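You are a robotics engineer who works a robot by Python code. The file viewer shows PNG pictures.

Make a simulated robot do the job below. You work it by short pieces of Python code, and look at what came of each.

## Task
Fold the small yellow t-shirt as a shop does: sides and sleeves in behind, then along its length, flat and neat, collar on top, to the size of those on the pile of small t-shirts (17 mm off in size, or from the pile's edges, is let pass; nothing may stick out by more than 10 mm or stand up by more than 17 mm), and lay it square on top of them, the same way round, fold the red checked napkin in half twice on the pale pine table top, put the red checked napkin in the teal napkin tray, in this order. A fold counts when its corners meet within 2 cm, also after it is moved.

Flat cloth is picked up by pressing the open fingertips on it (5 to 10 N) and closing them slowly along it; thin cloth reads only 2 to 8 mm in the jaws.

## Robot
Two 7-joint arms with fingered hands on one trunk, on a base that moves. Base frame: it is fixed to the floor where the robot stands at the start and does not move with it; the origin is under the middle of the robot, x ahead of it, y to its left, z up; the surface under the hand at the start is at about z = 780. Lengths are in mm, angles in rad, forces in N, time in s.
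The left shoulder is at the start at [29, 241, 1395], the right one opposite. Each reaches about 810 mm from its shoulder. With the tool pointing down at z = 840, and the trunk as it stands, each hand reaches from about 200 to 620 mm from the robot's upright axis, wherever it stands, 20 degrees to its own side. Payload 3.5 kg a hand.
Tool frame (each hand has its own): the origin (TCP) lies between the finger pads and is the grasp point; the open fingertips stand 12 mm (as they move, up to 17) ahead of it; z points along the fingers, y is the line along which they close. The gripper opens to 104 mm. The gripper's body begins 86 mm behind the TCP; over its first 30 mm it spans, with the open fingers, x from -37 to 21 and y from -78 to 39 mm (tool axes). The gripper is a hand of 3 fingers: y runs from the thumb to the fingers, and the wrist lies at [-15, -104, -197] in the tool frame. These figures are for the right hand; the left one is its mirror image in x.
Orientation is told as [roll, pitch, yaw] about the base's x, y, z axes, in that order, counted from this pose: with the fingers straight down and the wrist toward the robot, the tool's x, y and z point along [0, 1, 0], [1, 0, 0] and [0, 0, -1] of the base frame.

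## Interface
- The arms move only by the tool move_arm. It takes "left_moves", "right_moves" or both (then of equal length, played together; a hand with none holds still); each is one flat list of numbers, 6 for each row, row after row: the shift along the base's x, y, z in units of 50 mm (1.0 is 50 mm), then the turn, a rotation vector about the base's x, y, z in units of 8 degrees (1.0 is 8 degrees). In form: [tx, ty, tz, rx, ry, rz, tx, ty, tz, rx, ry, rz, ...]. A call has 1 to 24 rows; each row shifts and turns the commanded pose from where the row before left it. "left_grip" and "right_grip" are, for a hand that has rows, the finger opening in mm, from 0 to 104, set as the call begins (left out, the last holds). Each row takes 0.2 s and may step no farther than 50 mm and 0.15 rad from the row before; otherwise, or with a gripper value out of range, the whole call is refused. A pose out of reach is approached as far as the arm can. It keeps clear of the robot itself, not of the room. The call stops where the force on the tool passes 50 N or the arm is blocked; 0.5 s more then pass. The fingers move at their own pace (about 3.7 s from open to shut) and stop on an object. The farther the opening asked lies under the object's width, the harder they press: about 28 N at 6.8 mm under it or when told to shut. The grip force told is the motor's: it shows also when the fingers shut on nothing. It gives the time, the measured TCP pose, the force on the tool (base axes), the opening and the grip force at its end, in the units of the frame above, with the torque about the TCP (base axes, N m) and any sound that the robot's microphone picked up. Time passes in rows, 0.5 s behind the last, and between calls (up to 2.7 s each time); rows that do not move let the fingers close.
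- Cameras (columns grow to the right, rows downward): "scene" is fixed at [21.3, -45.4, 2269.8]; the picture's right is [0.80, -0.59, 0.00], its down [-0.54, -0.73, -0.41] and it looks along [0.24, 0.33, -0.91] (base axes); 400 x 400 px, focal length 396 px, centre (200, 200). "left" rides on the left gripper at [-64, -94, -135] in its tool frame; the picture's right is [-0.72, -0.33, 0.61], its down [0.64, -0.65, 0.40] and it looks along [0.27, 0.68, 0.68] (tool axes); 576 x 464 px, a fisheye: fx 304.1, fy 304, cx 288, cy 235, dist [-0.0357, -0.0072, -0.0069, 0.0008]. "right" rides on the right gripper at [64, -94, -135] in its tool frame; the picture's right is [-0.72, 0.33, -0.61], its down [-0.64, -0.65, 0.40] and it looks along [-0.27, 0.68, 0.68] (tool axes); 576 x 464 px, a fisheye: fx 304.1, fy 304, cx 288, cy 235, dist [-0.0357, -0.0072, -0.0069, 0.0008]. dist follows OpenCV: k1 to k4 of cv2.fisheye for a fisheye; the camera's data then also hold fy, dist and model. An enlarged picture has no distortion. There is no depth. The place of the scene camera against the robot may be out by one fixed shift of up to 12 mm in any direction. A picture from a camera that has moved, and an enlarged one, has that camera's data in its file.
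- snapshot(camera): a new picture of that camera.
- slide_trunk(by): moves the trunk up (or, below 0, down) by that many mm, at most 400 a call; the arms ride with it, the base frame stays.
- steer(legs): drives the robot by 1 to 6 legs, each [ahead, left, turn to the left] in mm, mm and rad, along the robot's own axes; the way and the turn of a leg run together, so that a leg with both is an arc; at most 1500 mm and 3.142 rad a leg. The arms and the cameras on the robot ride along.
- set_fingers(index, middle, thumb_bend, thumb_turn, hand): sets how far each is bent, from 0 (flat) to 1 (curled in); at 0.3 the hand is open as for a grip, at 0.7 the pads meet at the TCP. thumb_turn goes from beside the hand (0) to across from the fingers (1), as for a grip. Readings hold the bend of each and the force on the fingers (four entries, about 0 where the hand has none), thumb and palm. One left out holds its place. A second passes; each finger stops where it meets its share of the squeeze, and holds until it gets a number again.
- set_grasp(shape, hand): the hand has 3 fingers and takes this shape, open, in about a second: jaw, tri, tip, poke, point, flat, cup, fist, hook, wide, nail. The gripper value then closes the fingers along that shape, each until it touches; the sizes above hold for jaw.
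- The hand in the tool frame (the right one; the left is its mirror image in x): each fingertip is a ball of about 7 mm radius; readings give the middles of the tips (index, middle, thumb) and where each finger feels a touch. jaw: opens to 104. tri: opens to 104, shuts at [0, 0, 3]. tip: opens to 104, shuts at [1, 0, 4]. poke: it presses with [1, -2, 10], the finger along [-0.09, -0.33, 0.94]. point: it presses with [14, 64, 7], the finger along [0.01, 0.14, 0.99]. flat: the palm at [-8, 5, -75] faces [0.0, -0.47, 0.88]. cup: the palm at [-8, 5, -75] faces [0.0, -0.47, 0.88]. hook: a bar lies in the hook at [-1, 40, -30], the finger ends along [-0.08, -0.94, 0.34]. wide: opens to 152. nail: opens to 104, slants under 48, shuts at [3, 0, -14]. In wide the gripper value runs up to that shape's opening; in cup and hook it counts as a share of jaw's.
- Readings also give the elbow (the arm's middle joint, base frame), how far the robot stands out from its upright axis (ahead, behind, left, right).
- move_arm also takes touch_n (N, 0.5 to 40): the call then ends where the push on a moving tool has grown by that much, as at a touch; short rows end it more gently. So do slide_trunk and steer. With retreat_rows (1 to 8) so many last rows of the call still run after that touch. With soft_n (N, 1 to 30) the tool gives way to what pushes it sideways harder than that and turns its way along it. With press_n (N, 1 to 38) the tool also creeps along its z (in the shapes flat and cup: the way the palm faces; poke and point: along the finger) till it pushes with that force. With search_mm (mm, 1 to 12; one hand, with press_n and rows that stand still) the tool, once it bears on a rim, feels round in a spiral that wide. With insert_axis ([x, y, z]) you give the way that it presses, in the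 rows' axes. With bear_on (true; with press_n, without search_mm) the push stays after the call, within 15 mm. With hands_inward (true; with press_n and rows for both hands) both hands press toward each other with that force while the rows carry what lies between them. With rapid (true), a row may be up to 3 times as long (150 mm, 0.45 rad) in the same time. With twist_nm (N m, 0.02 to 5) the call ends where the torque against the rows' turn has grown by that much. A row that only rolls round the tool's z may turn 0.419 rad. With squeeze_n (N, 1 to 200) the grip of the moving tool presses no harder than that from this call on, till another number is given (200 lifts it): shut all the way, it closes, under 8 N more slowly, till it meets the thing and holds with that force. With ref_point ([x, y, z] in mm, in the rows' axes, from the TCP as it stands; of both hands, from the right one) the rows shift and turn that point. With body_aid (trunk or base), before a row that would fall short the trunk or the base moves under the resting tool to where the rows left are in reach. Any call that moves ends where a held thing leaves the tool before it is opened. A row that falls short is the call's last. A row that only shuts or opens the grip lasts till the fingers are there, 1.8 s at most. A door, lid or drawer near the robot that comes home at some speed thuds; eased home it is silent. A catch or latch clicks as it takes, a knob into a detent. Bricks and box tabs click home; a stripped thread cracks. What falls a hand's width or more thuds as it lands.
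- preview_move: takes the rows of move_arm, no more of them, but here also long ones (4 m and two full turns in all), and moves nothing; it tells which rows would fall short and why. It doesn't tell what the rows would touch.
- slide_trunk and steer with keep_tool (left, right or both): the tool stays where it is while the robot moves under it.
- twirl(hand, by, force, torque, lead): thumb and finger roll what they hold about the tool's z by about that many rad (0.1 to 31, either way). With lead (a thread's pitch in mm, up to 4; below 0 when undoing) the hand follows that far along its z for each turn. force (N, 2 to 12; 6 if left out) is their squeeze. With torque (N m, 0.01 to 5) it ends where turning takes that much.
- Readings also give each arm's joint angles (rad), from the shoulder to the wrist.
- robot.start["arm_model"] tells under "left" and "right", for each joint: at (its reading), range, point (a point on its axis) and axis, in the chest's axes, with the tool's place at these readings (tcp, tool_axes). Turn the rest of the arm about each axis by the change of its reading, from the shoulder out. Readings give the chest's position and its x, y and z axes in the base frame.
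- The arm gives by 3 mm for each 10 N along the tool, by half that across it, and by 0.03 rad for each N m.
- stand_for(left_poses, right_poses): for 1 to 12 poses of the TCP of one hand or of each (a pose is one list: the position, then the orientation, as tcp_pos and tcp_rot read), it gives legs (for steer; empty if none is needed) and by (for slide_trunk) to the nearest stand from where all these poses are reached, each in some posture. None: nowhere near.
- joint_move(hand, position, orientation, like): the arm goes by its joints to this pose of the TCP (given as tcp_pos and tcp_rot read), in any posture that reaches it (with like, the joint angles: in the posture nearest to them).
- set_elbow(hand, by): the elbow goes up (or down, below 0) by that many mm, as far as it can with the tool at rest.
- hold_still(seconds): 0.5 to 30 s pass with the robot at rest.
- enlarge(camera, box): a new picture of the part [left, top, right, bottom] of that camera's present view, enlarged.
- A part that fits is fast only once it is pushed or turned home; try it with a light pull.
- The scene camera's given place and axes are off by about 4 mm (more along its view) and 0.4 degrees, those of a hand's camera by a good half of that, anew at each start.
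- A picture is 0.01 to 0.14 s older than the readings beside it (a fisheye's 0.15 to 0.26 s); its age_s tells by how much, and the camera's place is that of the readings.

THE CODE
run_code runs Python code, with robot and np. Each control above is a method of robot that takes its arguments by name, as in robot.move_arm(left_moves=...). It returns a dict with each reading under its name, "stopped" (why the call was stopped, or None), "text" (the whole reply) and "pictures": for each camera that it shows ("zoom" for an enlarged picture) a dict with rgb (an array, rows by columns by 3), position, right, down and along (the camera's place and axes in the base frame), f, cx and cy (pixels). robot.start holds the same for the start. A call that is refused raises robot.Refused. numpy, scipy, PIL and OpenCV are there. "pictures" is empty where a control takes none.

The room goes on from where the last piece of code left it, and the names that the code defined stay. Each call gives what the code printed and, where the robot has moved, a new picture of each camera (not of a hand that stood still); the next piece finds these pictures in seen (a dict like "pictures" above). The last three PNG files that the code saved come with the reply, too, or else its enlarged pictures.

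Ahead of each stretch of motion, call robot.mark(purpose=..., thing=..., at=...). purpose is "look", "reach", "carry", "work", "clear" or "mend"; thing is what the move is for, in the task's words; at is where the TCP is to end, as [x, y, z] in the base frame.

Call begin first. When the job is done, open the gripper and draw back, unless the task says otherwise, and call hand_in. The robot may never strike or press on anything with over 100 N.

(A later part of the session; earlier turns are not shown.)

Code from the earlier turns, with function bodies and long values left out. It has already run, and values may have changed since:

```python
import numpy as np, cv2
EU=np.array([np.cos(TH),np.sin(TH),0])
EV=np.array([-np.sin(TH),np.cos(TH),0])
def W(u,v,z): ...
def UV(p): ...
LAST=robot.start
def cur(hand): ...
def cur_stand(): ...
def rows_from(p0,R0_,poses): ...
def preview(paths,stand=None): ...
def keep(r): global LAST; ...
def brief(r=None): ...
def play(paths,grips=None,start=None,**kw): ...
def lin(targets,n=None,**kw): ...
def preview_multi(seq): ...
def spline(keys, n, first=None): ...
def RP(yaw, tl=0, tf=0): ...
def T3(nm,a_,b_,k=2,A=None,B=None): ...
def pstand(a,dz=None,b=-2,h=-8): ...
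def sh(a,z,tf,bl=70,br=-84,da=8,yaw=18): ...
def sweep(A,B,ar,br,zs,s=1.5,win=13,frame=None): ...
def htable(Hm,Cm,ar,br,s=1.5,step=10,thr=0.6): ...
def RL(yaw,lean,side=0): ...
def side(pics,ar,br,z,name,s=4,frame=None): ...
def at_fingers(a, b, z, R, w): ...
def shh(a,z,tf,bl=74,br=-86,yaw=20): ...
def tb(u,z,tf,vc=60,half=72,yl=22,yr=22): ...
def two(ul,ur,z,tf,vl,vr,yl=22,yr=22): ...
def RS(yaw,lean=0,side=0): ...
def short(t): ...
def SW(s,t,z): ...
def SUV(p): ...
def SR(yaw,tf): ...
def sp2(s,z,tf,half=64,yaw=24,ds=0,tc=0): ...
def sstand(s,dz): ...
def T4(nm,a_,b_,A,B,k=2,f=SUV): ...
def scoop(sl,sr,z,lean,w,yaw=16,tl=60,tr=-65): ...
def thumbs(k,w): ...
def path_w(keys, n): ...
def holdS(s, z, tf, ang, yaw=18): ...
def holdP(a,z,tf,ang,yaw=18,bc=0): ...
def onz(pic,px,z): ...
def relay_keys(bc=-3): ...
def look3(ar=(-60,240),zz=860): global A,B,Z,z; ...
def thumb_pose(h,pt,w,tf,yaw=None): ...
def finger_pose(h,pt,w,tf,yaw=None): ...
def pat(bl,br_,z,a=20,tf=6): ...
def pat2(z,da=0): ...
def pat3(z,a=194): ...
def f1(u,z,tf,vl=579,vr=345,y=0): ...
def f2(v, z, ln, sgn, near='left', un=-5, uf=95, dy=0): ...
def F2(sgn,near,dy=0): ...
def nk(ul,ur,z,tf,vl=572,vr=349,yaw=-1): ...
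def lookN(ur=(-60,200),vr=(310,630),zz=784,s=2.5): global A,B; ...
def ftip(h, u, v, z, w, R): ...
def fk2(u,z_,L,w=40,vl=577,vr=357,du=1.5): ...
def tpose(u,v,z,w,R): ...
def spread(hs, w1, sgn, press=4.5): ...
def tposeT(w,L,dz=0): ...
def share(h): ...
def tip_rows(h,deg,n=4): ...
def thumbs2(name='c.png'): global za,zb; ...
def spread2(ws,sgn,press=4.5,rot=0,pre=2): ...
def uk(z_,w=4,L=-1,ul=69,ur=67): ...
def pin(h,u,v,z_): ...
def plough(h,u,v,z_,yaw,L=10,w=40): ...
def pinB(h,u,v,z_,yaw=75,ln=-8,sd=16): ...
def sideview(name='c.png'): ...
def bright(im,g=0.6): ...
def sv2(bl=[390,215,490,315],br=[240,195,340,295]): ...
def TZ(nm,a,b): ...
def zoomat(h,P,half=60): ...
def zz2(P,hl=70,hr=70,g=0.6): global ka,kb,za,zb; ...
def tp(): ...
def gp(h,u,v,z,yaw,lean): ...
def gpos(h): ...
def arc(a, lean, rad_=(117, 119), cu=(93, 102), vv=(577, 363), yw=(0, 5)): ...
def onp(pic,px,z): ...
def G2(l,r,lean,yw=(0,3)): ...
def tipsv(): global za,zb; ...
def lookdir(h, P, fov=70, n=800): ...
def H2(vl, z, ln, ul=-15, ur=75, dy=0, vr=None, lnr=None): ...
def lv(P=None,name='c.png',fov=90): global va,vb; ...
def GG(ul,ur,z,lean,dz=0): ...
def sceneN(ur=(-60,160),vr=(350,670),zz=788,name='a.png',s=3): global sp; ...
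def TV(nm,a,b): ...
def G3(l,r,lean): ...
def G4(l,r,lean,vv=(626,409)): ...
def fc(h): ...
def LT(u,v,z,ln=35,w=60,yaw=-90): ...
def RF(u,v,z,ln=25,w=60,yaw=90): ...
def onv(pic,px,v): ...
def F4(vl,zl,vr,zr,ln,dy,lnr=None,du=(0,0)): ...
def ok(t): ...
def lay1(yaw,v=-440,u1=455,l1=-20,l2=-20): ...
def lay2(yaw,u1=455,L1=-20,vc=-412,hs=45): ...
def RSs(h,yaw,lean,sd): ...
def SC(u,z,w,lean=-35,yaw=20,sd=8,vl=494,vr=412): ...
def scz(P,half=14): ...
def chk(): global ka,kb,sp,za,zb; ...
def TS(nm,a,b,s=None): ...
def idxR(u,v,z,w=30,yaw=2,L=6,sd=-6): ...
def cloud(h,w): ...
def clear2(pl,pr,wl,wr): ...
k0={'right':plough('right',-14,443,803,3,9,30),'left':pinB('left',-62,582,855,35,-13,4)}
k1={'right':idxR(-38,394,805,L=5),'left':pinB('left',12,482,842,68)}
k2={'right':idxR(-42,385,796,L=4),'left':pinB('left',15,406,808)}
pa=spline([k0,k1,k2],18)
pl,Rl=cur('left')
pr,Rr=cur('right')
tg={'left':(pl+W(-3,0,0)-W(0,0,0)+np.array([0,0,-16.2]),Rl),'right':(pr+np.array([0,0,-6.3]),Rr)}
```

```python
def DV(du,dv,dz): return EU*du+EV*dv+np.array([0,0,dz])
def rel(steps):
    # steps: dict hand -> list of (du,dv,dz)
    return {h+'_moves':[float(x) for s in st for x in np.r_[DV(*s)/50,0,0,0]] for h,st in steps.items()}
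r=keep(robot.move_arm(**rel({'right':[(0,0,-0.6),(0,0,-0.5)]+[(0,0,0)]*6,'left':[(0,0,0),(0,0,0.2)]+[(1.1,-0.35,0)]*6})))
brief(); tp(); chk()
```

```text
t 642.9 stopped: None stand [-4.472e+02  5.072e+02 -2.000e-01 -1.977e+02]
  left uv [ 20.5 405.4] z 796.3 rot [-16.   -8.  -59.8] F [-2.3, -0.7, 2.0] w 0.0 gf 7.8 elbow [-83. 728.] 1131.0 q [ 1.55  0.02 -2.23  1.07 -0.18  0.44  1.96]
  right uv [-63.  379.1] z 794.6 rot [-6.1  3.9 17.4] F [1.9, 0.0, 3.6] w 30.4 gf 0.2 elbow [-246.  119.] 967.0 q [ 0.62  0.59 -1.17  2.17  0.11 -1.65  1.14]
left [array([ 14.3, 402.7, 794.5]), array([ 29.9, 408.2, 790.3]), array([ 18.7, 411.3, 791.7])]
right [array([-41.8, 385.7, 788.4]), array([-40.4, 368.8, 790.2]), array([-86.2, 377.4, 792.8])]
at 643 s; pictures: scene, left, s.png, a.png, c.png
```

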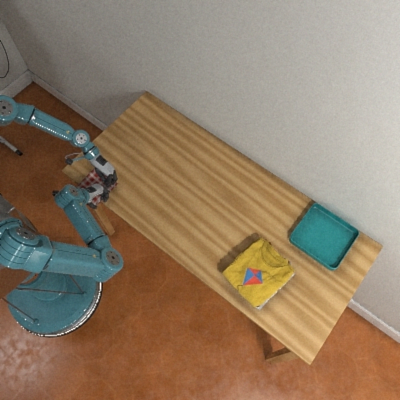

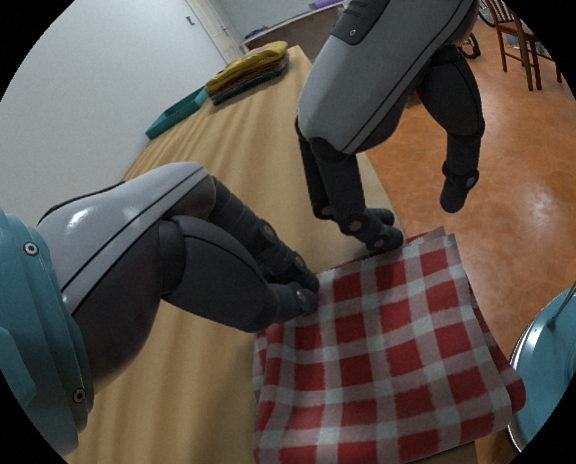

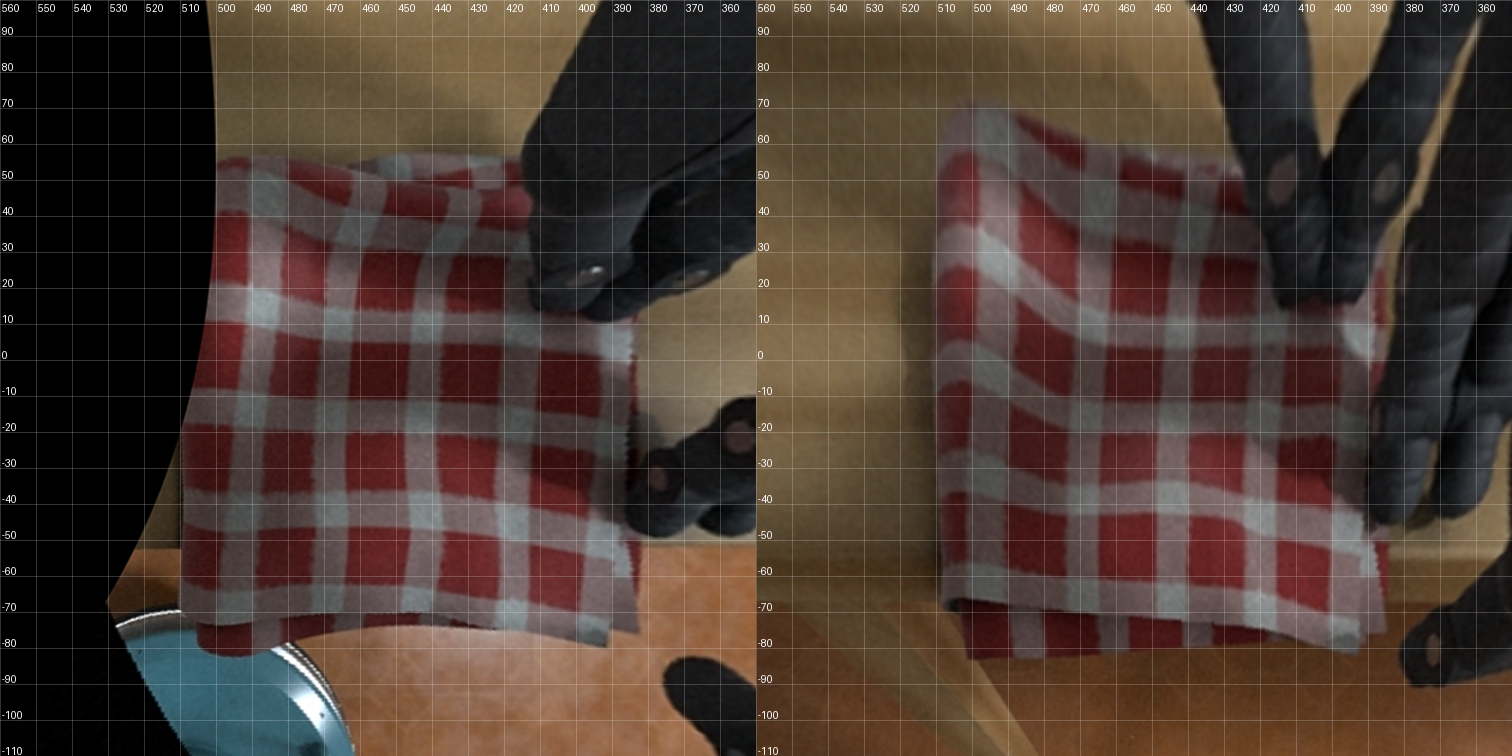

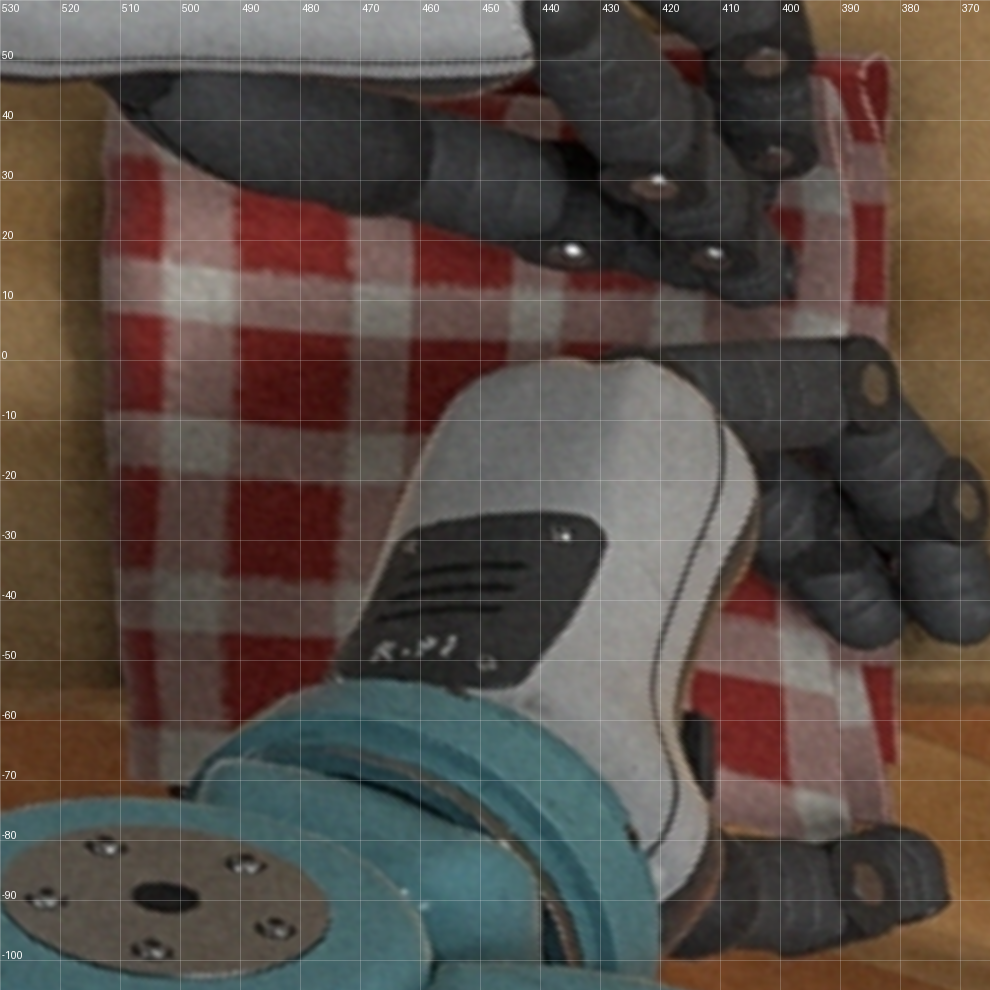

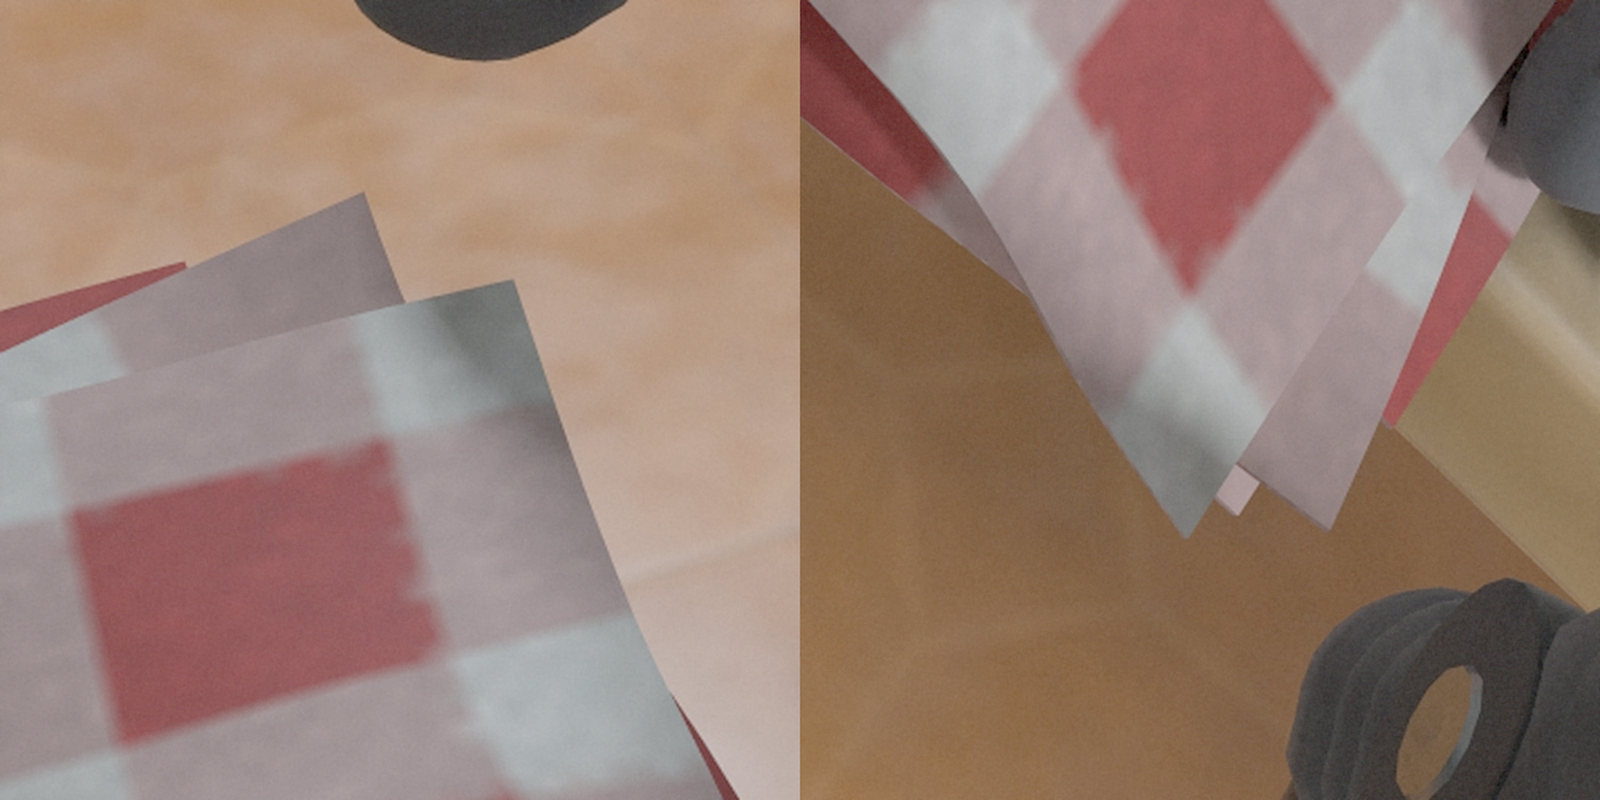

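```python
pBL=TZ('BL',(514,279),(1187,539)); pTL=TZ('TL',(364,192),(1330,531)); pTR=TZ('TR',(185,261),(1393,428))
print(np.linalg.norm(pBL-pTR),np.linalg.norm(pTL-pTR),np.linalg.norm(pBL-pTL))
```

```text
BL [-80.9 391.1] 782.4 [0.7 0.7]
TL [-76.  384.8] 785.9 [0.8 0.8]
TR [-66.5 383.5] 783.6 [0.8 0.8]
16.306751436823635 9.879111940174356 8.694300537017595
at 643 s; pictures: none, as the robot has not moved
```

```python
r=keep(robot.move_arm(**rel({'right':[(0,0,-0.4)]+[(-1.0,0,0)]*6})))
brief(); tp(); chk()
```

```text
t 644.9 stopped: None stand [-4.472e+02  5.072e+02 -2.000e-01 -1.977e+02]
  left uv [ 20.3 405.3] z 796.3 rot [-16.   -8.  -59.8] F [-2.5, -0.6, 2.3] w 0.0 gf 8.4 elbow [-83. 728.] 1131.0 q [ 1.55  0.02 -2.23  1.08 -0.18  0.44  1.96]
  right uv [-67.9 378.9] z 795.0 rot [-6.   3.6 17.4] F [3.5, 1.1, 3.8] w 30.2 gf 0.0 elbow [-248.  117.] 966.0 q [ 0.61  0.6  -1.18  2.19  0.09 -1.66  1.15]
left [array([ 14.1, 402.6, 794.5]), array([ 29.7, 408.1, 790.3]), array([ 18.5, 411.3, 791.7])]
right [array([-43.9, 385.4, 788.2]), array([-45.3, 368.6, 790.7]), array([-91.2, 377.2, 793.1])]
at 645 s; pictures: scene, right, s.png, a.png, c.png
```

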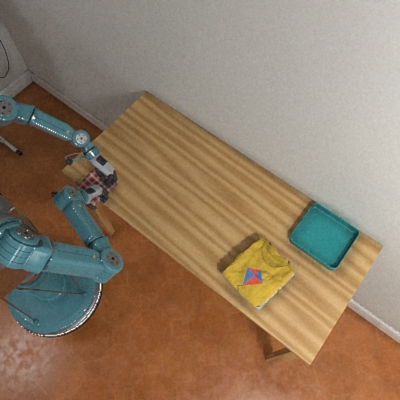

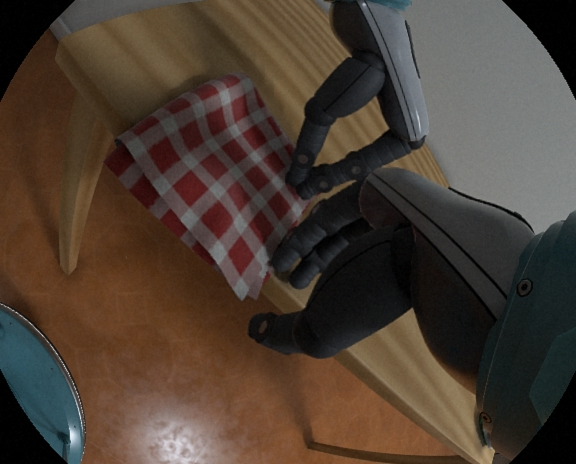

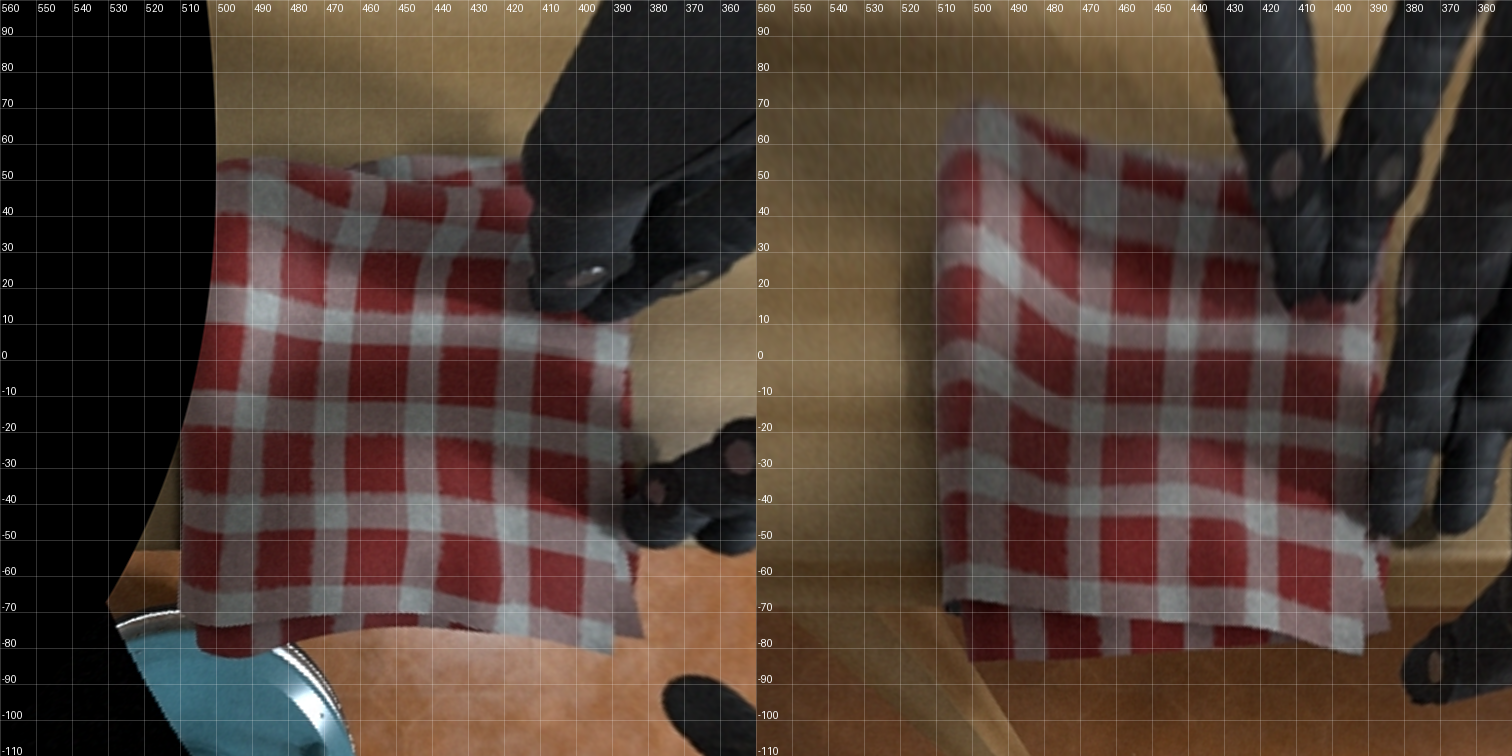

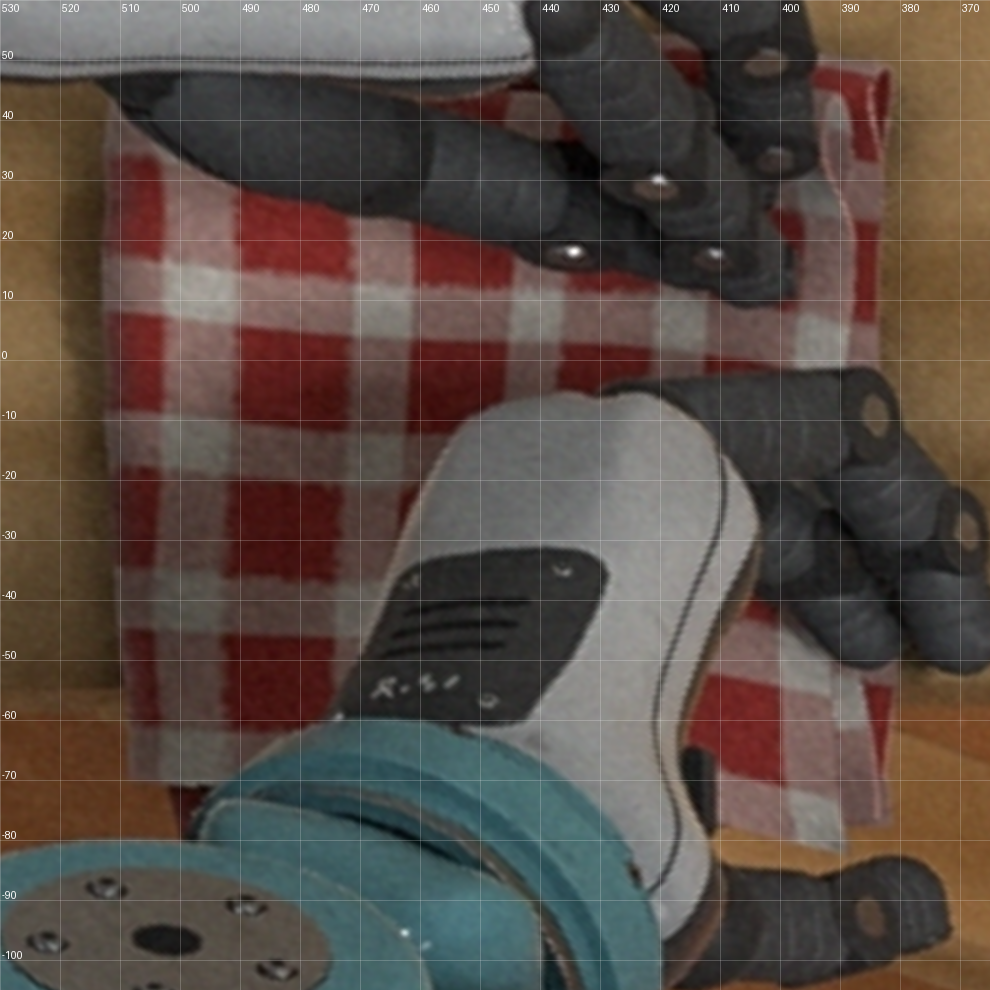

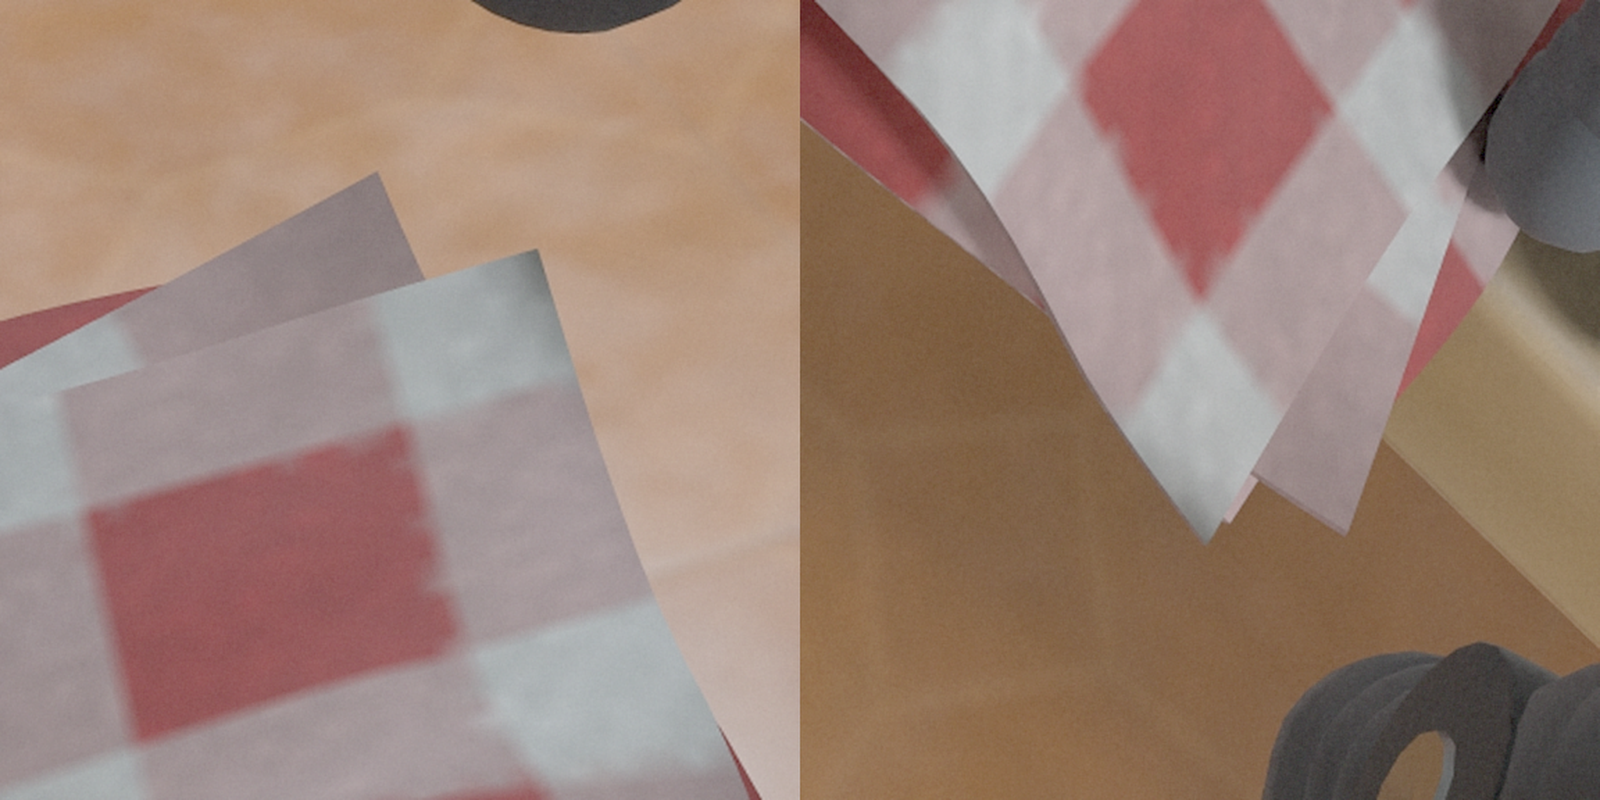

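```python
r=keep(robot.move_arm(**rel({'right':[(0,0,0)]+[(-0.7,-0.1,0)]*5,'left':[(0,0,0.3)]+[(0.35,0,0)]*5})))
brief(); tp(); chk()
```

```text
t 646.3 stopped: None stand [-4.472e+02  5.072e+02 -2.000e-01 -1.977e+02]
  left uv [ 21.  404.8] z 796.3 rot [-16.1  -8.  -59.8] F [-3.1, -0.8, 2.1] w 0.0 gf 7.6 elbow [-83. 727.] 1130.0 q [ 1.55  0.01 -2.23  1.07 -0.18  0.44  1.96]
  right uv [-71.4 378.3] z 794.5 rot [-6.   3.6 17.4] F [3.8, 1.6, 2.6] w 30.6 gf 0.2 elbow [-250.  117.] 965.0 q [ 0.61  0.6  -1.18  2.2   0.09 -1.66  1.15]
left [array([ 14.8, 402.1, 794.5]), array([ 30.4, 407.6, 790.2]), array([ 19.1, 410.8, 791.7])]
right [array([-49.7, 384.7, 789.1]), array([-48.8, 368. , 790.2]), array([-94.6, 376.6, 792.6])]
at 646 s; pictures: scene, right, s.png, a.png, c.png
```

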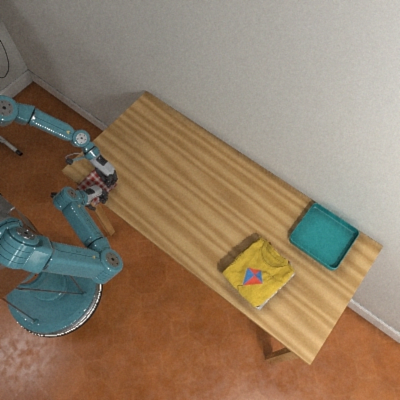

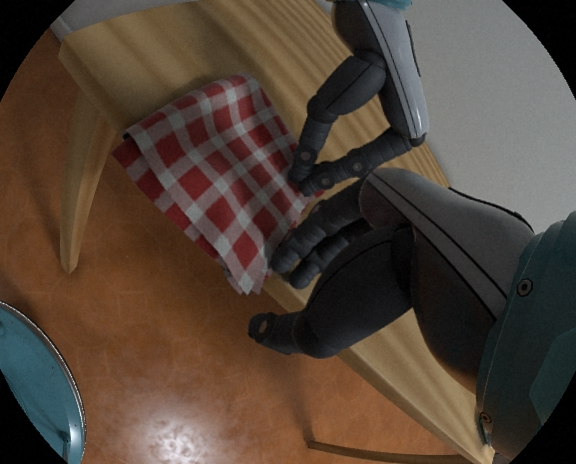

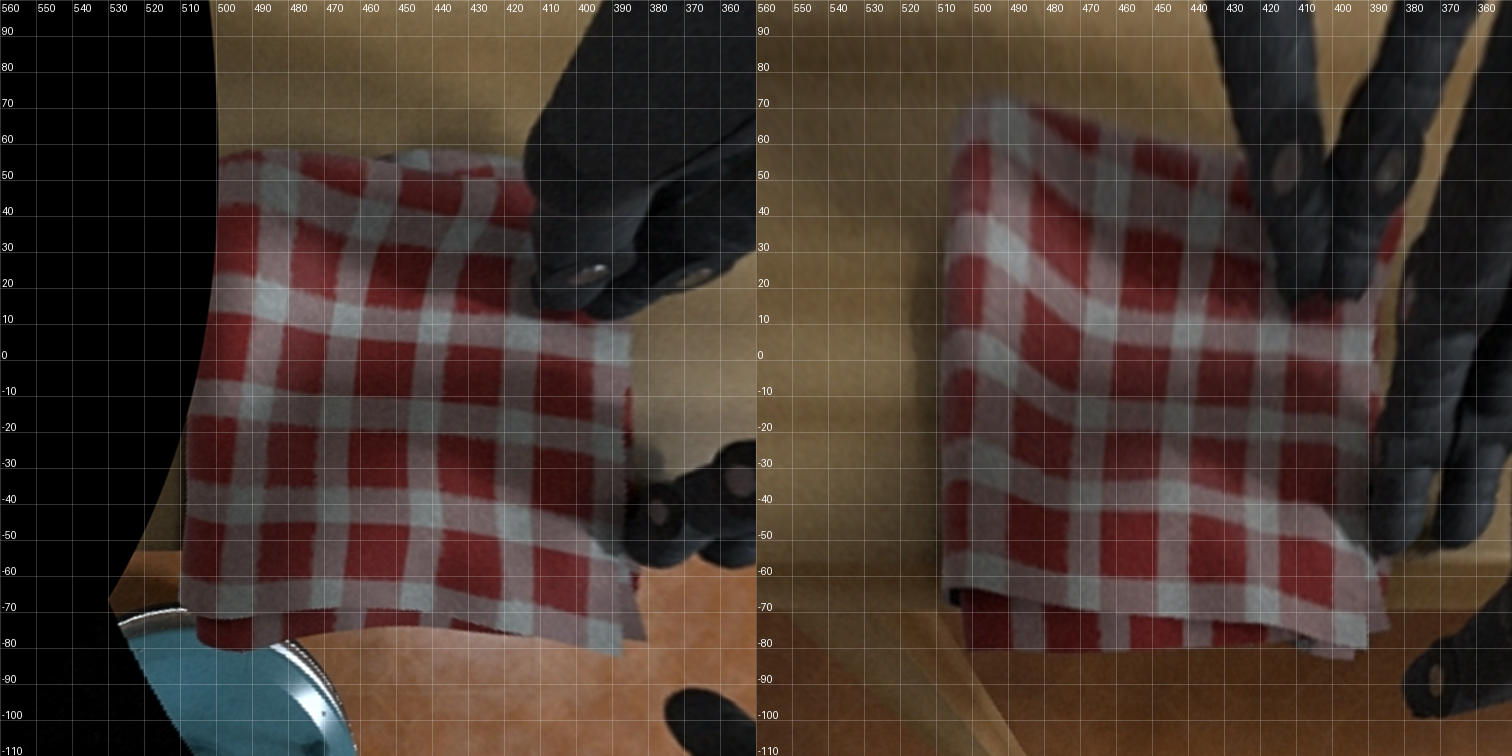

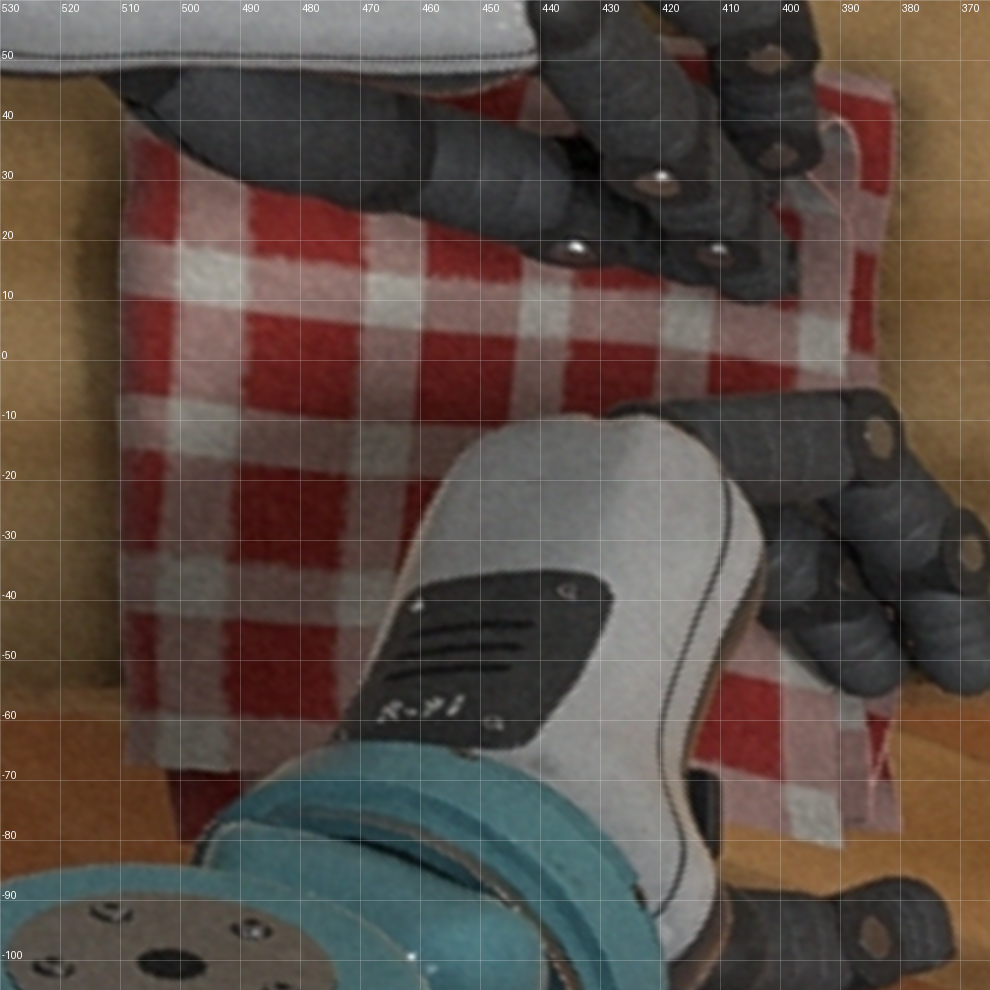

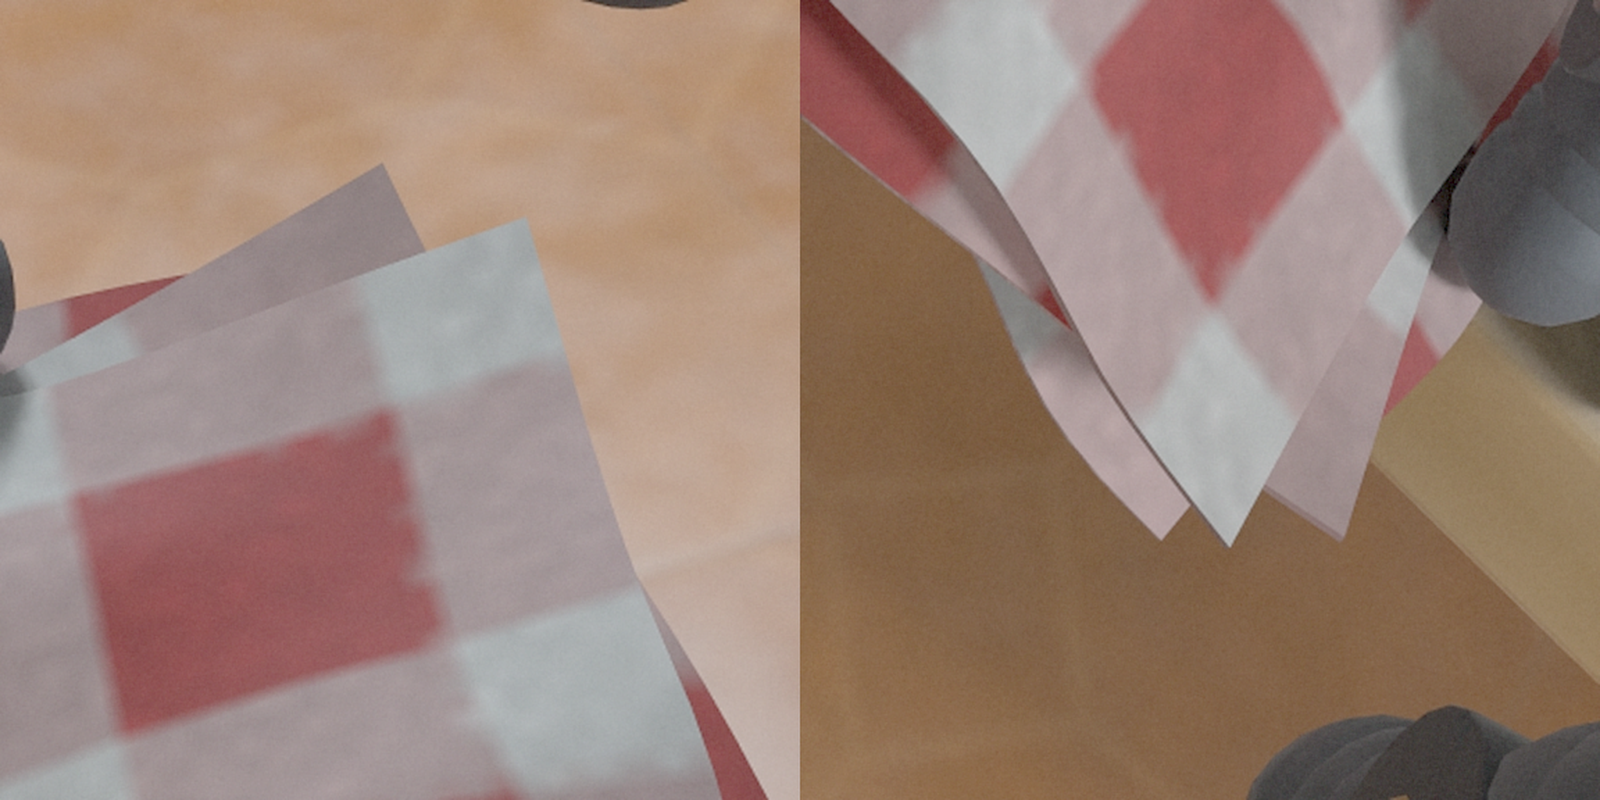

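```python
for yaw,sd,lean in [(20,8,-35),(10,15,-35),(10,18,-42),(5,20,-40),(15,14,-42)]:
  for vl,vr in [(484,406),(490,405)]:
    ks=[SC(-100,765,60,lean,yaw,sd,vl,vr),SC(-61,752,60,lean,yaw,sd,vl,vr),SC(-58,790,0,lean,yaw,sd,vl,vr)]
    ws=[60,60,0]
    cl=[round(clear2(k['left'],k['right'],w,w)) for k,w in zip(ks,ws)]
    print(yaw,sd,lean,vl,vr,cl,ok(preview_multi([(cur_stand(),k) for k in ks])))
```

```text
20 8 -35 484 406 [5, 5, 39] OK
20 8 -35 490 405 [12, 12, 46] OK
10 15 -35 484 406 [23, 23, 31] OK
10 15 -35 490 405 [30, 30, 38] OK
10 18 -42 484 406 [28, 28, 43] OK
10 18 -42 490 405 [35, 35, 50] OK
5 20 -40 484 406 [27, 27, 31] OK
5 20 -40 490 405 [34, 34, 38] OK
15 14 -42 484 406 [18, 18, 41] OK
15 14 -42 490 405 [25, 25, 48] OK
at 646 s; pictures: scene
```

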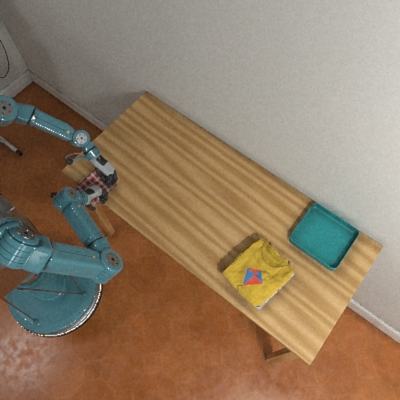

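```python
def gq(h,u,v,z,yaw,lean,sd):
    R=RSs(h,yaw,lean,sd); return (W(u,v,z)-R@np.array([0,-4,3.]),R)
def G(u,z,lean,yaw,sd,vc=-412,hs=40): return {'left':gq('left',u,vc+hs,z,yaw,lean,sd),'right':gq('right',u,vc-hs,z,yaw,lean,sd)}
for su in (-290,-265):
 for dz in (-100,-200,-300):
  for yaw,sd in [(10,15),(20,15),(30,10),(40,5)]:
    seq=[((su,-412,0,dz),G(u,z_,L,yaw,sd)) for u,z_,L in [(330,960,-25),(450,930,-25),(450,895,-25),(405,845,-25),(350,802,-20),(320,830,-10)]]
    print(su,dz,yaw,sd,ok(preview_multi(seq))[:150])
```

```text
-290 -100 10 15 left hand would fall short: row 2, 3, 4, 5 (row 2: the arm is stretched; short by 13.0 mm and 0.0 rad; another posture of the arm reaches the last pos
-290 -100 20 15 left hand would fall short: row 2, 3, 4, 5 (row 2: the arm is stretched; short by 26.0 mm and 0.0 rad; another posture of the arm reaches the last pos
-290 -100 30 10 left hand would fall short: row 2, 3, 4, 5 (row 2: the arm is stretched; short by 35.0 mm and 0.0 rad; another posture of the arm reaches the last pos
-290 -100 40 5 left hand would fall short: row 2, 3, 4, 5 (row 2: the arm is stretched; short by 45.0 mm and 0.0 rad; another posture of the arm reaches the last pos
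-290 -200 10 15 OK
-290 -200 20 15 OK
-290 -200 30 10 OK
-290 -200 40 5 left hand would fall short: row 3 (row 3: the arm is stretched; short by 6.0 mm and 0.0 rad; another posture of the arm reaches the last pose; with bo
-290 -300 10 15 OK
-290 -300 20 15 OK
-290 -300 30 10 OK
-290 -300 40 5 OK
-265 -100 10 15 left hand would fall short: row 3 (row 3: the arm is stretched; short by 10.0 mm and 0.0 rad; another posture of the arm reaches the last pose; with b
-265 -100 20 15 left hand would fall short: row 2, 3, 4 (row 2: the arm is stretched; short by 3.0 mm and 0.0 rad; another posture of the arm reaches the last pose; w
-265 -100 30 10 left hand would fall short: row 2, 3, 4 (row 2: the arm is stretched; short by 12.0 mm and 0.0 rad; another posture of the arm reaches the last pose; 
-265 -100 40 5 left hand would fall short: row 2, 3, 4, 5 (row 2: the arm is stretched; short by 21.0 mm and 0.0 rad; another posture of the arm reaches the last pos
-265 -200 10 15 OK
-265 -200 20 15 OK
-265 -200 30 10 OK
-265 -200 40 5 OK
-265 -300 10 15 OK
-265 -300 20 15 OK
-265 -300 30 10 OK
-265 -300 40 5 OK
at 646 s; pictures: scene
```

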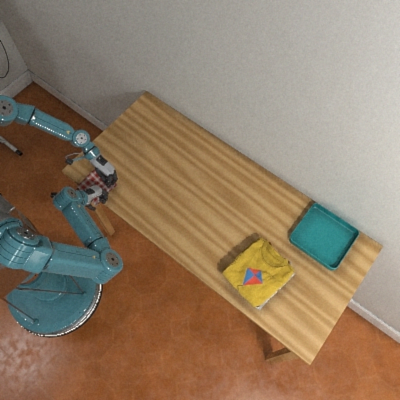

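```python
def S2(u,z,w,lean=-42,yaw=10,sd=17,vl=482,vr=407): return SC(u,z,w,lean,yaw,sd,vl,vr)
pl,Rl=cur('left'); pr,Rr=cur('right')
k0={'left':(pl+DV(0,1,16),Rl),'right':(pr+DV(-1,-2,14),Rr)}
k1={'left':(W(-25,470,850),RSs('left',45,-22,16)),'right':(W(-85,385,826),RSs('right',5,-14,6))}
k2=S2(-122,782,80,lean=-38,yaw=16,vl=492,vr=402)
k3=S2(-100,748,80)
k4=S2(-62,744,80)
pa=spline([k0,k1,k2,k3,k4],24)
print(ok(preview(pa)))
for i,(l,r_) in enumerate(zip(pa['left'],pa['right'])):
    wl=min(80,5.6*(i+1)); wr=min(80,30+5.6*(i+1))
    o=[]
    for h,(p,R),w in (('left',l,wl),('right',r_,wr)):
        th=p+R@np.array([0,-(w/2+7.5),3]); fi=p+R@np.array([0,w/2+7,3.5])
        o.append((np.r_[UV(th)[:2],th[2]].round(0).tolist(),np.r_[UV(fi)[:2],fi[2]].round(0).tolist()))
    print(i,round(clear2(l,r_,wl,wr)),o)
print(max(np.linalg.norm(np.array(rows_from(*cur(h),pa[h])).reshape(-1,6)[:,3:],axis=1).max()*8 for h in pa))
```

```text
OK
0 29 [([18.0, 415.0, 808.0], [23.0, 396.0, 810.0]), ([-98.0, 375.0, 807.0], [-48.0, 377.0, 804.0])]
1 28 [([16.0, 420.0, 814.0], [23.0, 396.0, 817.0]), ([-101.0, 375.0, 810.0], [-46.0, 377.0, 807.0])]
2 27 [([13.0, 426.0, 819.0], [23.0, 397.0, 824.0]), ([-105.0, 375.0, 812.0], [-44.0, 378.0, 811.0])]
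3 27 [([9.0, 434.0, 823.0], [23.0, 401.0, 830.0]), ([-109.0, 375.0, 814.0], [-42.0, 379.0, 814.0])]
4 26 [([3.0, 444.0, 828.0], [21.0, 406.0, 837.0]), ([-113.0, 376.0, 815.0], [-40.0, 380.0, 818.0])]
5 26 [([-4.0, 454.0, 831.0], [18.0, 413.0, 842.0]), ([-117.0, 376.0, 816.0], [-39.0, 382.0, 821.0])]
6 27 [([-12.0, 465.0, 833.0], [15.0, 421.0, 848.0]), ([-121.0, 377.0, 816.0], [-38.0, 383.0, 825.0])]
7 29 [([-21.0, 476.0, 835.0], [11.0, 429.0, 852.0]), ([-125.0, 378.0, 815.0], [-37.0, 385.0, 828.0])]
8 31 [([-32.0, 485.0, 835.0], [7.0, 437.0, 856.0]), ([-129.0, 379.0, 814.0], [-36.0, 387.0, 831.0])]
9 34 [([-42.0, 491.0, 834.0], [2.0, 442.0, 859.0]), ([-130.0, 380.0, 813.0], [-38.0, 388.0, 833.0])]
10 34 [([-53.0, 494.0, 832.0], [-2.0, 445.0, 861.0]), ([-130.0, 382.0, 811.0], [-39.0, 390.0, 835.0])]
11 32 [([-65.0, 496.0, 829.0], [-8.0, 448.0, 862.0]), ([-130.0, 383.0, 808.0], [-41.0, 394.0, 837.0])]
12 30 [([-79.0, 497.0, 823.0], [-16.0, 451.0, 862.0]), ([-130.0, 385.0, 805.0], [-43.0, 399.0, 839.0])]
13 27 [([-92.0, 498.0, 816.0], [-24.0, 454.0, 861.0]), ([-129.0, 388.0, 801.0], [-44.0, 403.0, 840.0])]
14 24 [([-103.0, 498.0, 809.0], [-33.0, 458.0, 857.0]), ([-128.0, 391.0, 798.0], [-46.0, 408.0, 841.0])]
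15 21 [([-112.0, 497.0, 802.0], [-40.0, 463.0, 853.0]), ([-127.0, 395.0, 793.0], [-47.0, 413.0, 841.0])]
16 20 [([-118.0, 496.0, 794.0], [-46.0, 467.0, 848.0]), ([-125.0, 398.0, 789.0], [-49.0, 417.0, 841.0])]
17 18 [([-122.0, 493.0, 786.0], [-50.0, 470.0, 843.0]), ([-123.0, 401.0, 785.0], [-50.0, 421.0, 840.0])]
18 18 [([-121.0, 491.0, 778.0], [-50.0, 472.0, 837.0]), ([-121.0, 403.0, 779.0], [-50.0, 423.0, 838.0])]
19 19 [([-116.0, 488.0, 765.0], [-45.0, 472.0, 826.0]), ([-116.0, 405.0, 767.0], [-45.0, 422.0, 827.0])]
20 19 [([-108.0, 485.0, 753.0], [-37.0, 471.0, 815.0]), ([-108.0, 406.0, 754.0], [-37.0, 420.0, 816.0])]
21 19 [([-98.0, 482.0, 747.0], [-28.0, 469.0, 810.0]), ([-98.0, 407.0, 747.0], [-28.0, 419.0, 810.0])]
22 19 [([-82.0, 481.0, 745.0], [-12.0, 469.0, 808.0]), ([-82.0, 407.0, 745.0], [-12.0, 419.0, 808.0])]
23 19 [([-62.0, 482.0, 744.0], [7.0, 470.0, 807.0]), ([-62.0, 407.0, 744.0], [7.0, 419.0, 807.0])]
4.307869908821843
at 646 s; pictures: scene
```

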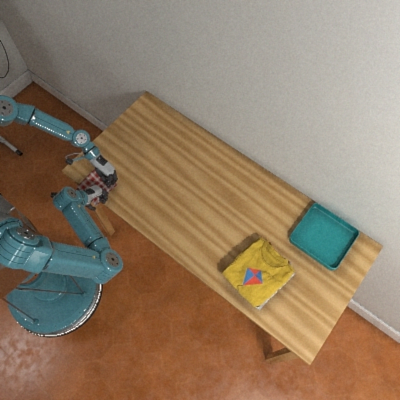

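```python
robot.mark(purpose='reach',thing='red checked napkin',at=[float(x) for x in k4['right'][0]])
k0={'left':(pl+DV(-1,1,17),Rl),'right':(pr+DV(1,-2,16),Rr)}
play(lin(k0,4)); brief(); tp(); chk()
```

```text
t 647.7 stopped: None stand [-4.472e+02  5.072e+02 -2.000e-01 -1.974e+02]
  left uv [ 21.  406.6] z 811.8 rot [-16.   -8.  -59.7] F [-0.2, -0.6, -1.2] w 0.0 gf 3.0 elbow [-80. 733.] 1145.0 q [ 1.6   0.03 -2.24  1.13 -0.18  0.43  1.99]
  right uv [-71.7 375.6] z 808.4 rot [-6.2  4.1 17.4] F [1.5, 0.0, -0.1] w 29.9 gf 0.0 elbow [-244.  114.] 971.0 q [ 0.64  0.61 -1.18  2.24  0.13 -1.7   1.15]
left [array([ 15.8, 401. , 810.5]), array([ 31.6, 406.6, 806.6]), array([ 19.2, 412.5, 807.2])]
right [array([-50. , 381.9, 802.8]), array([-49.2, 365.3, 803.9]), array([-95. , 373.9, 806.7])]
at 648 s; pictures: scene, right, left, s.png, a.png, c.png
```

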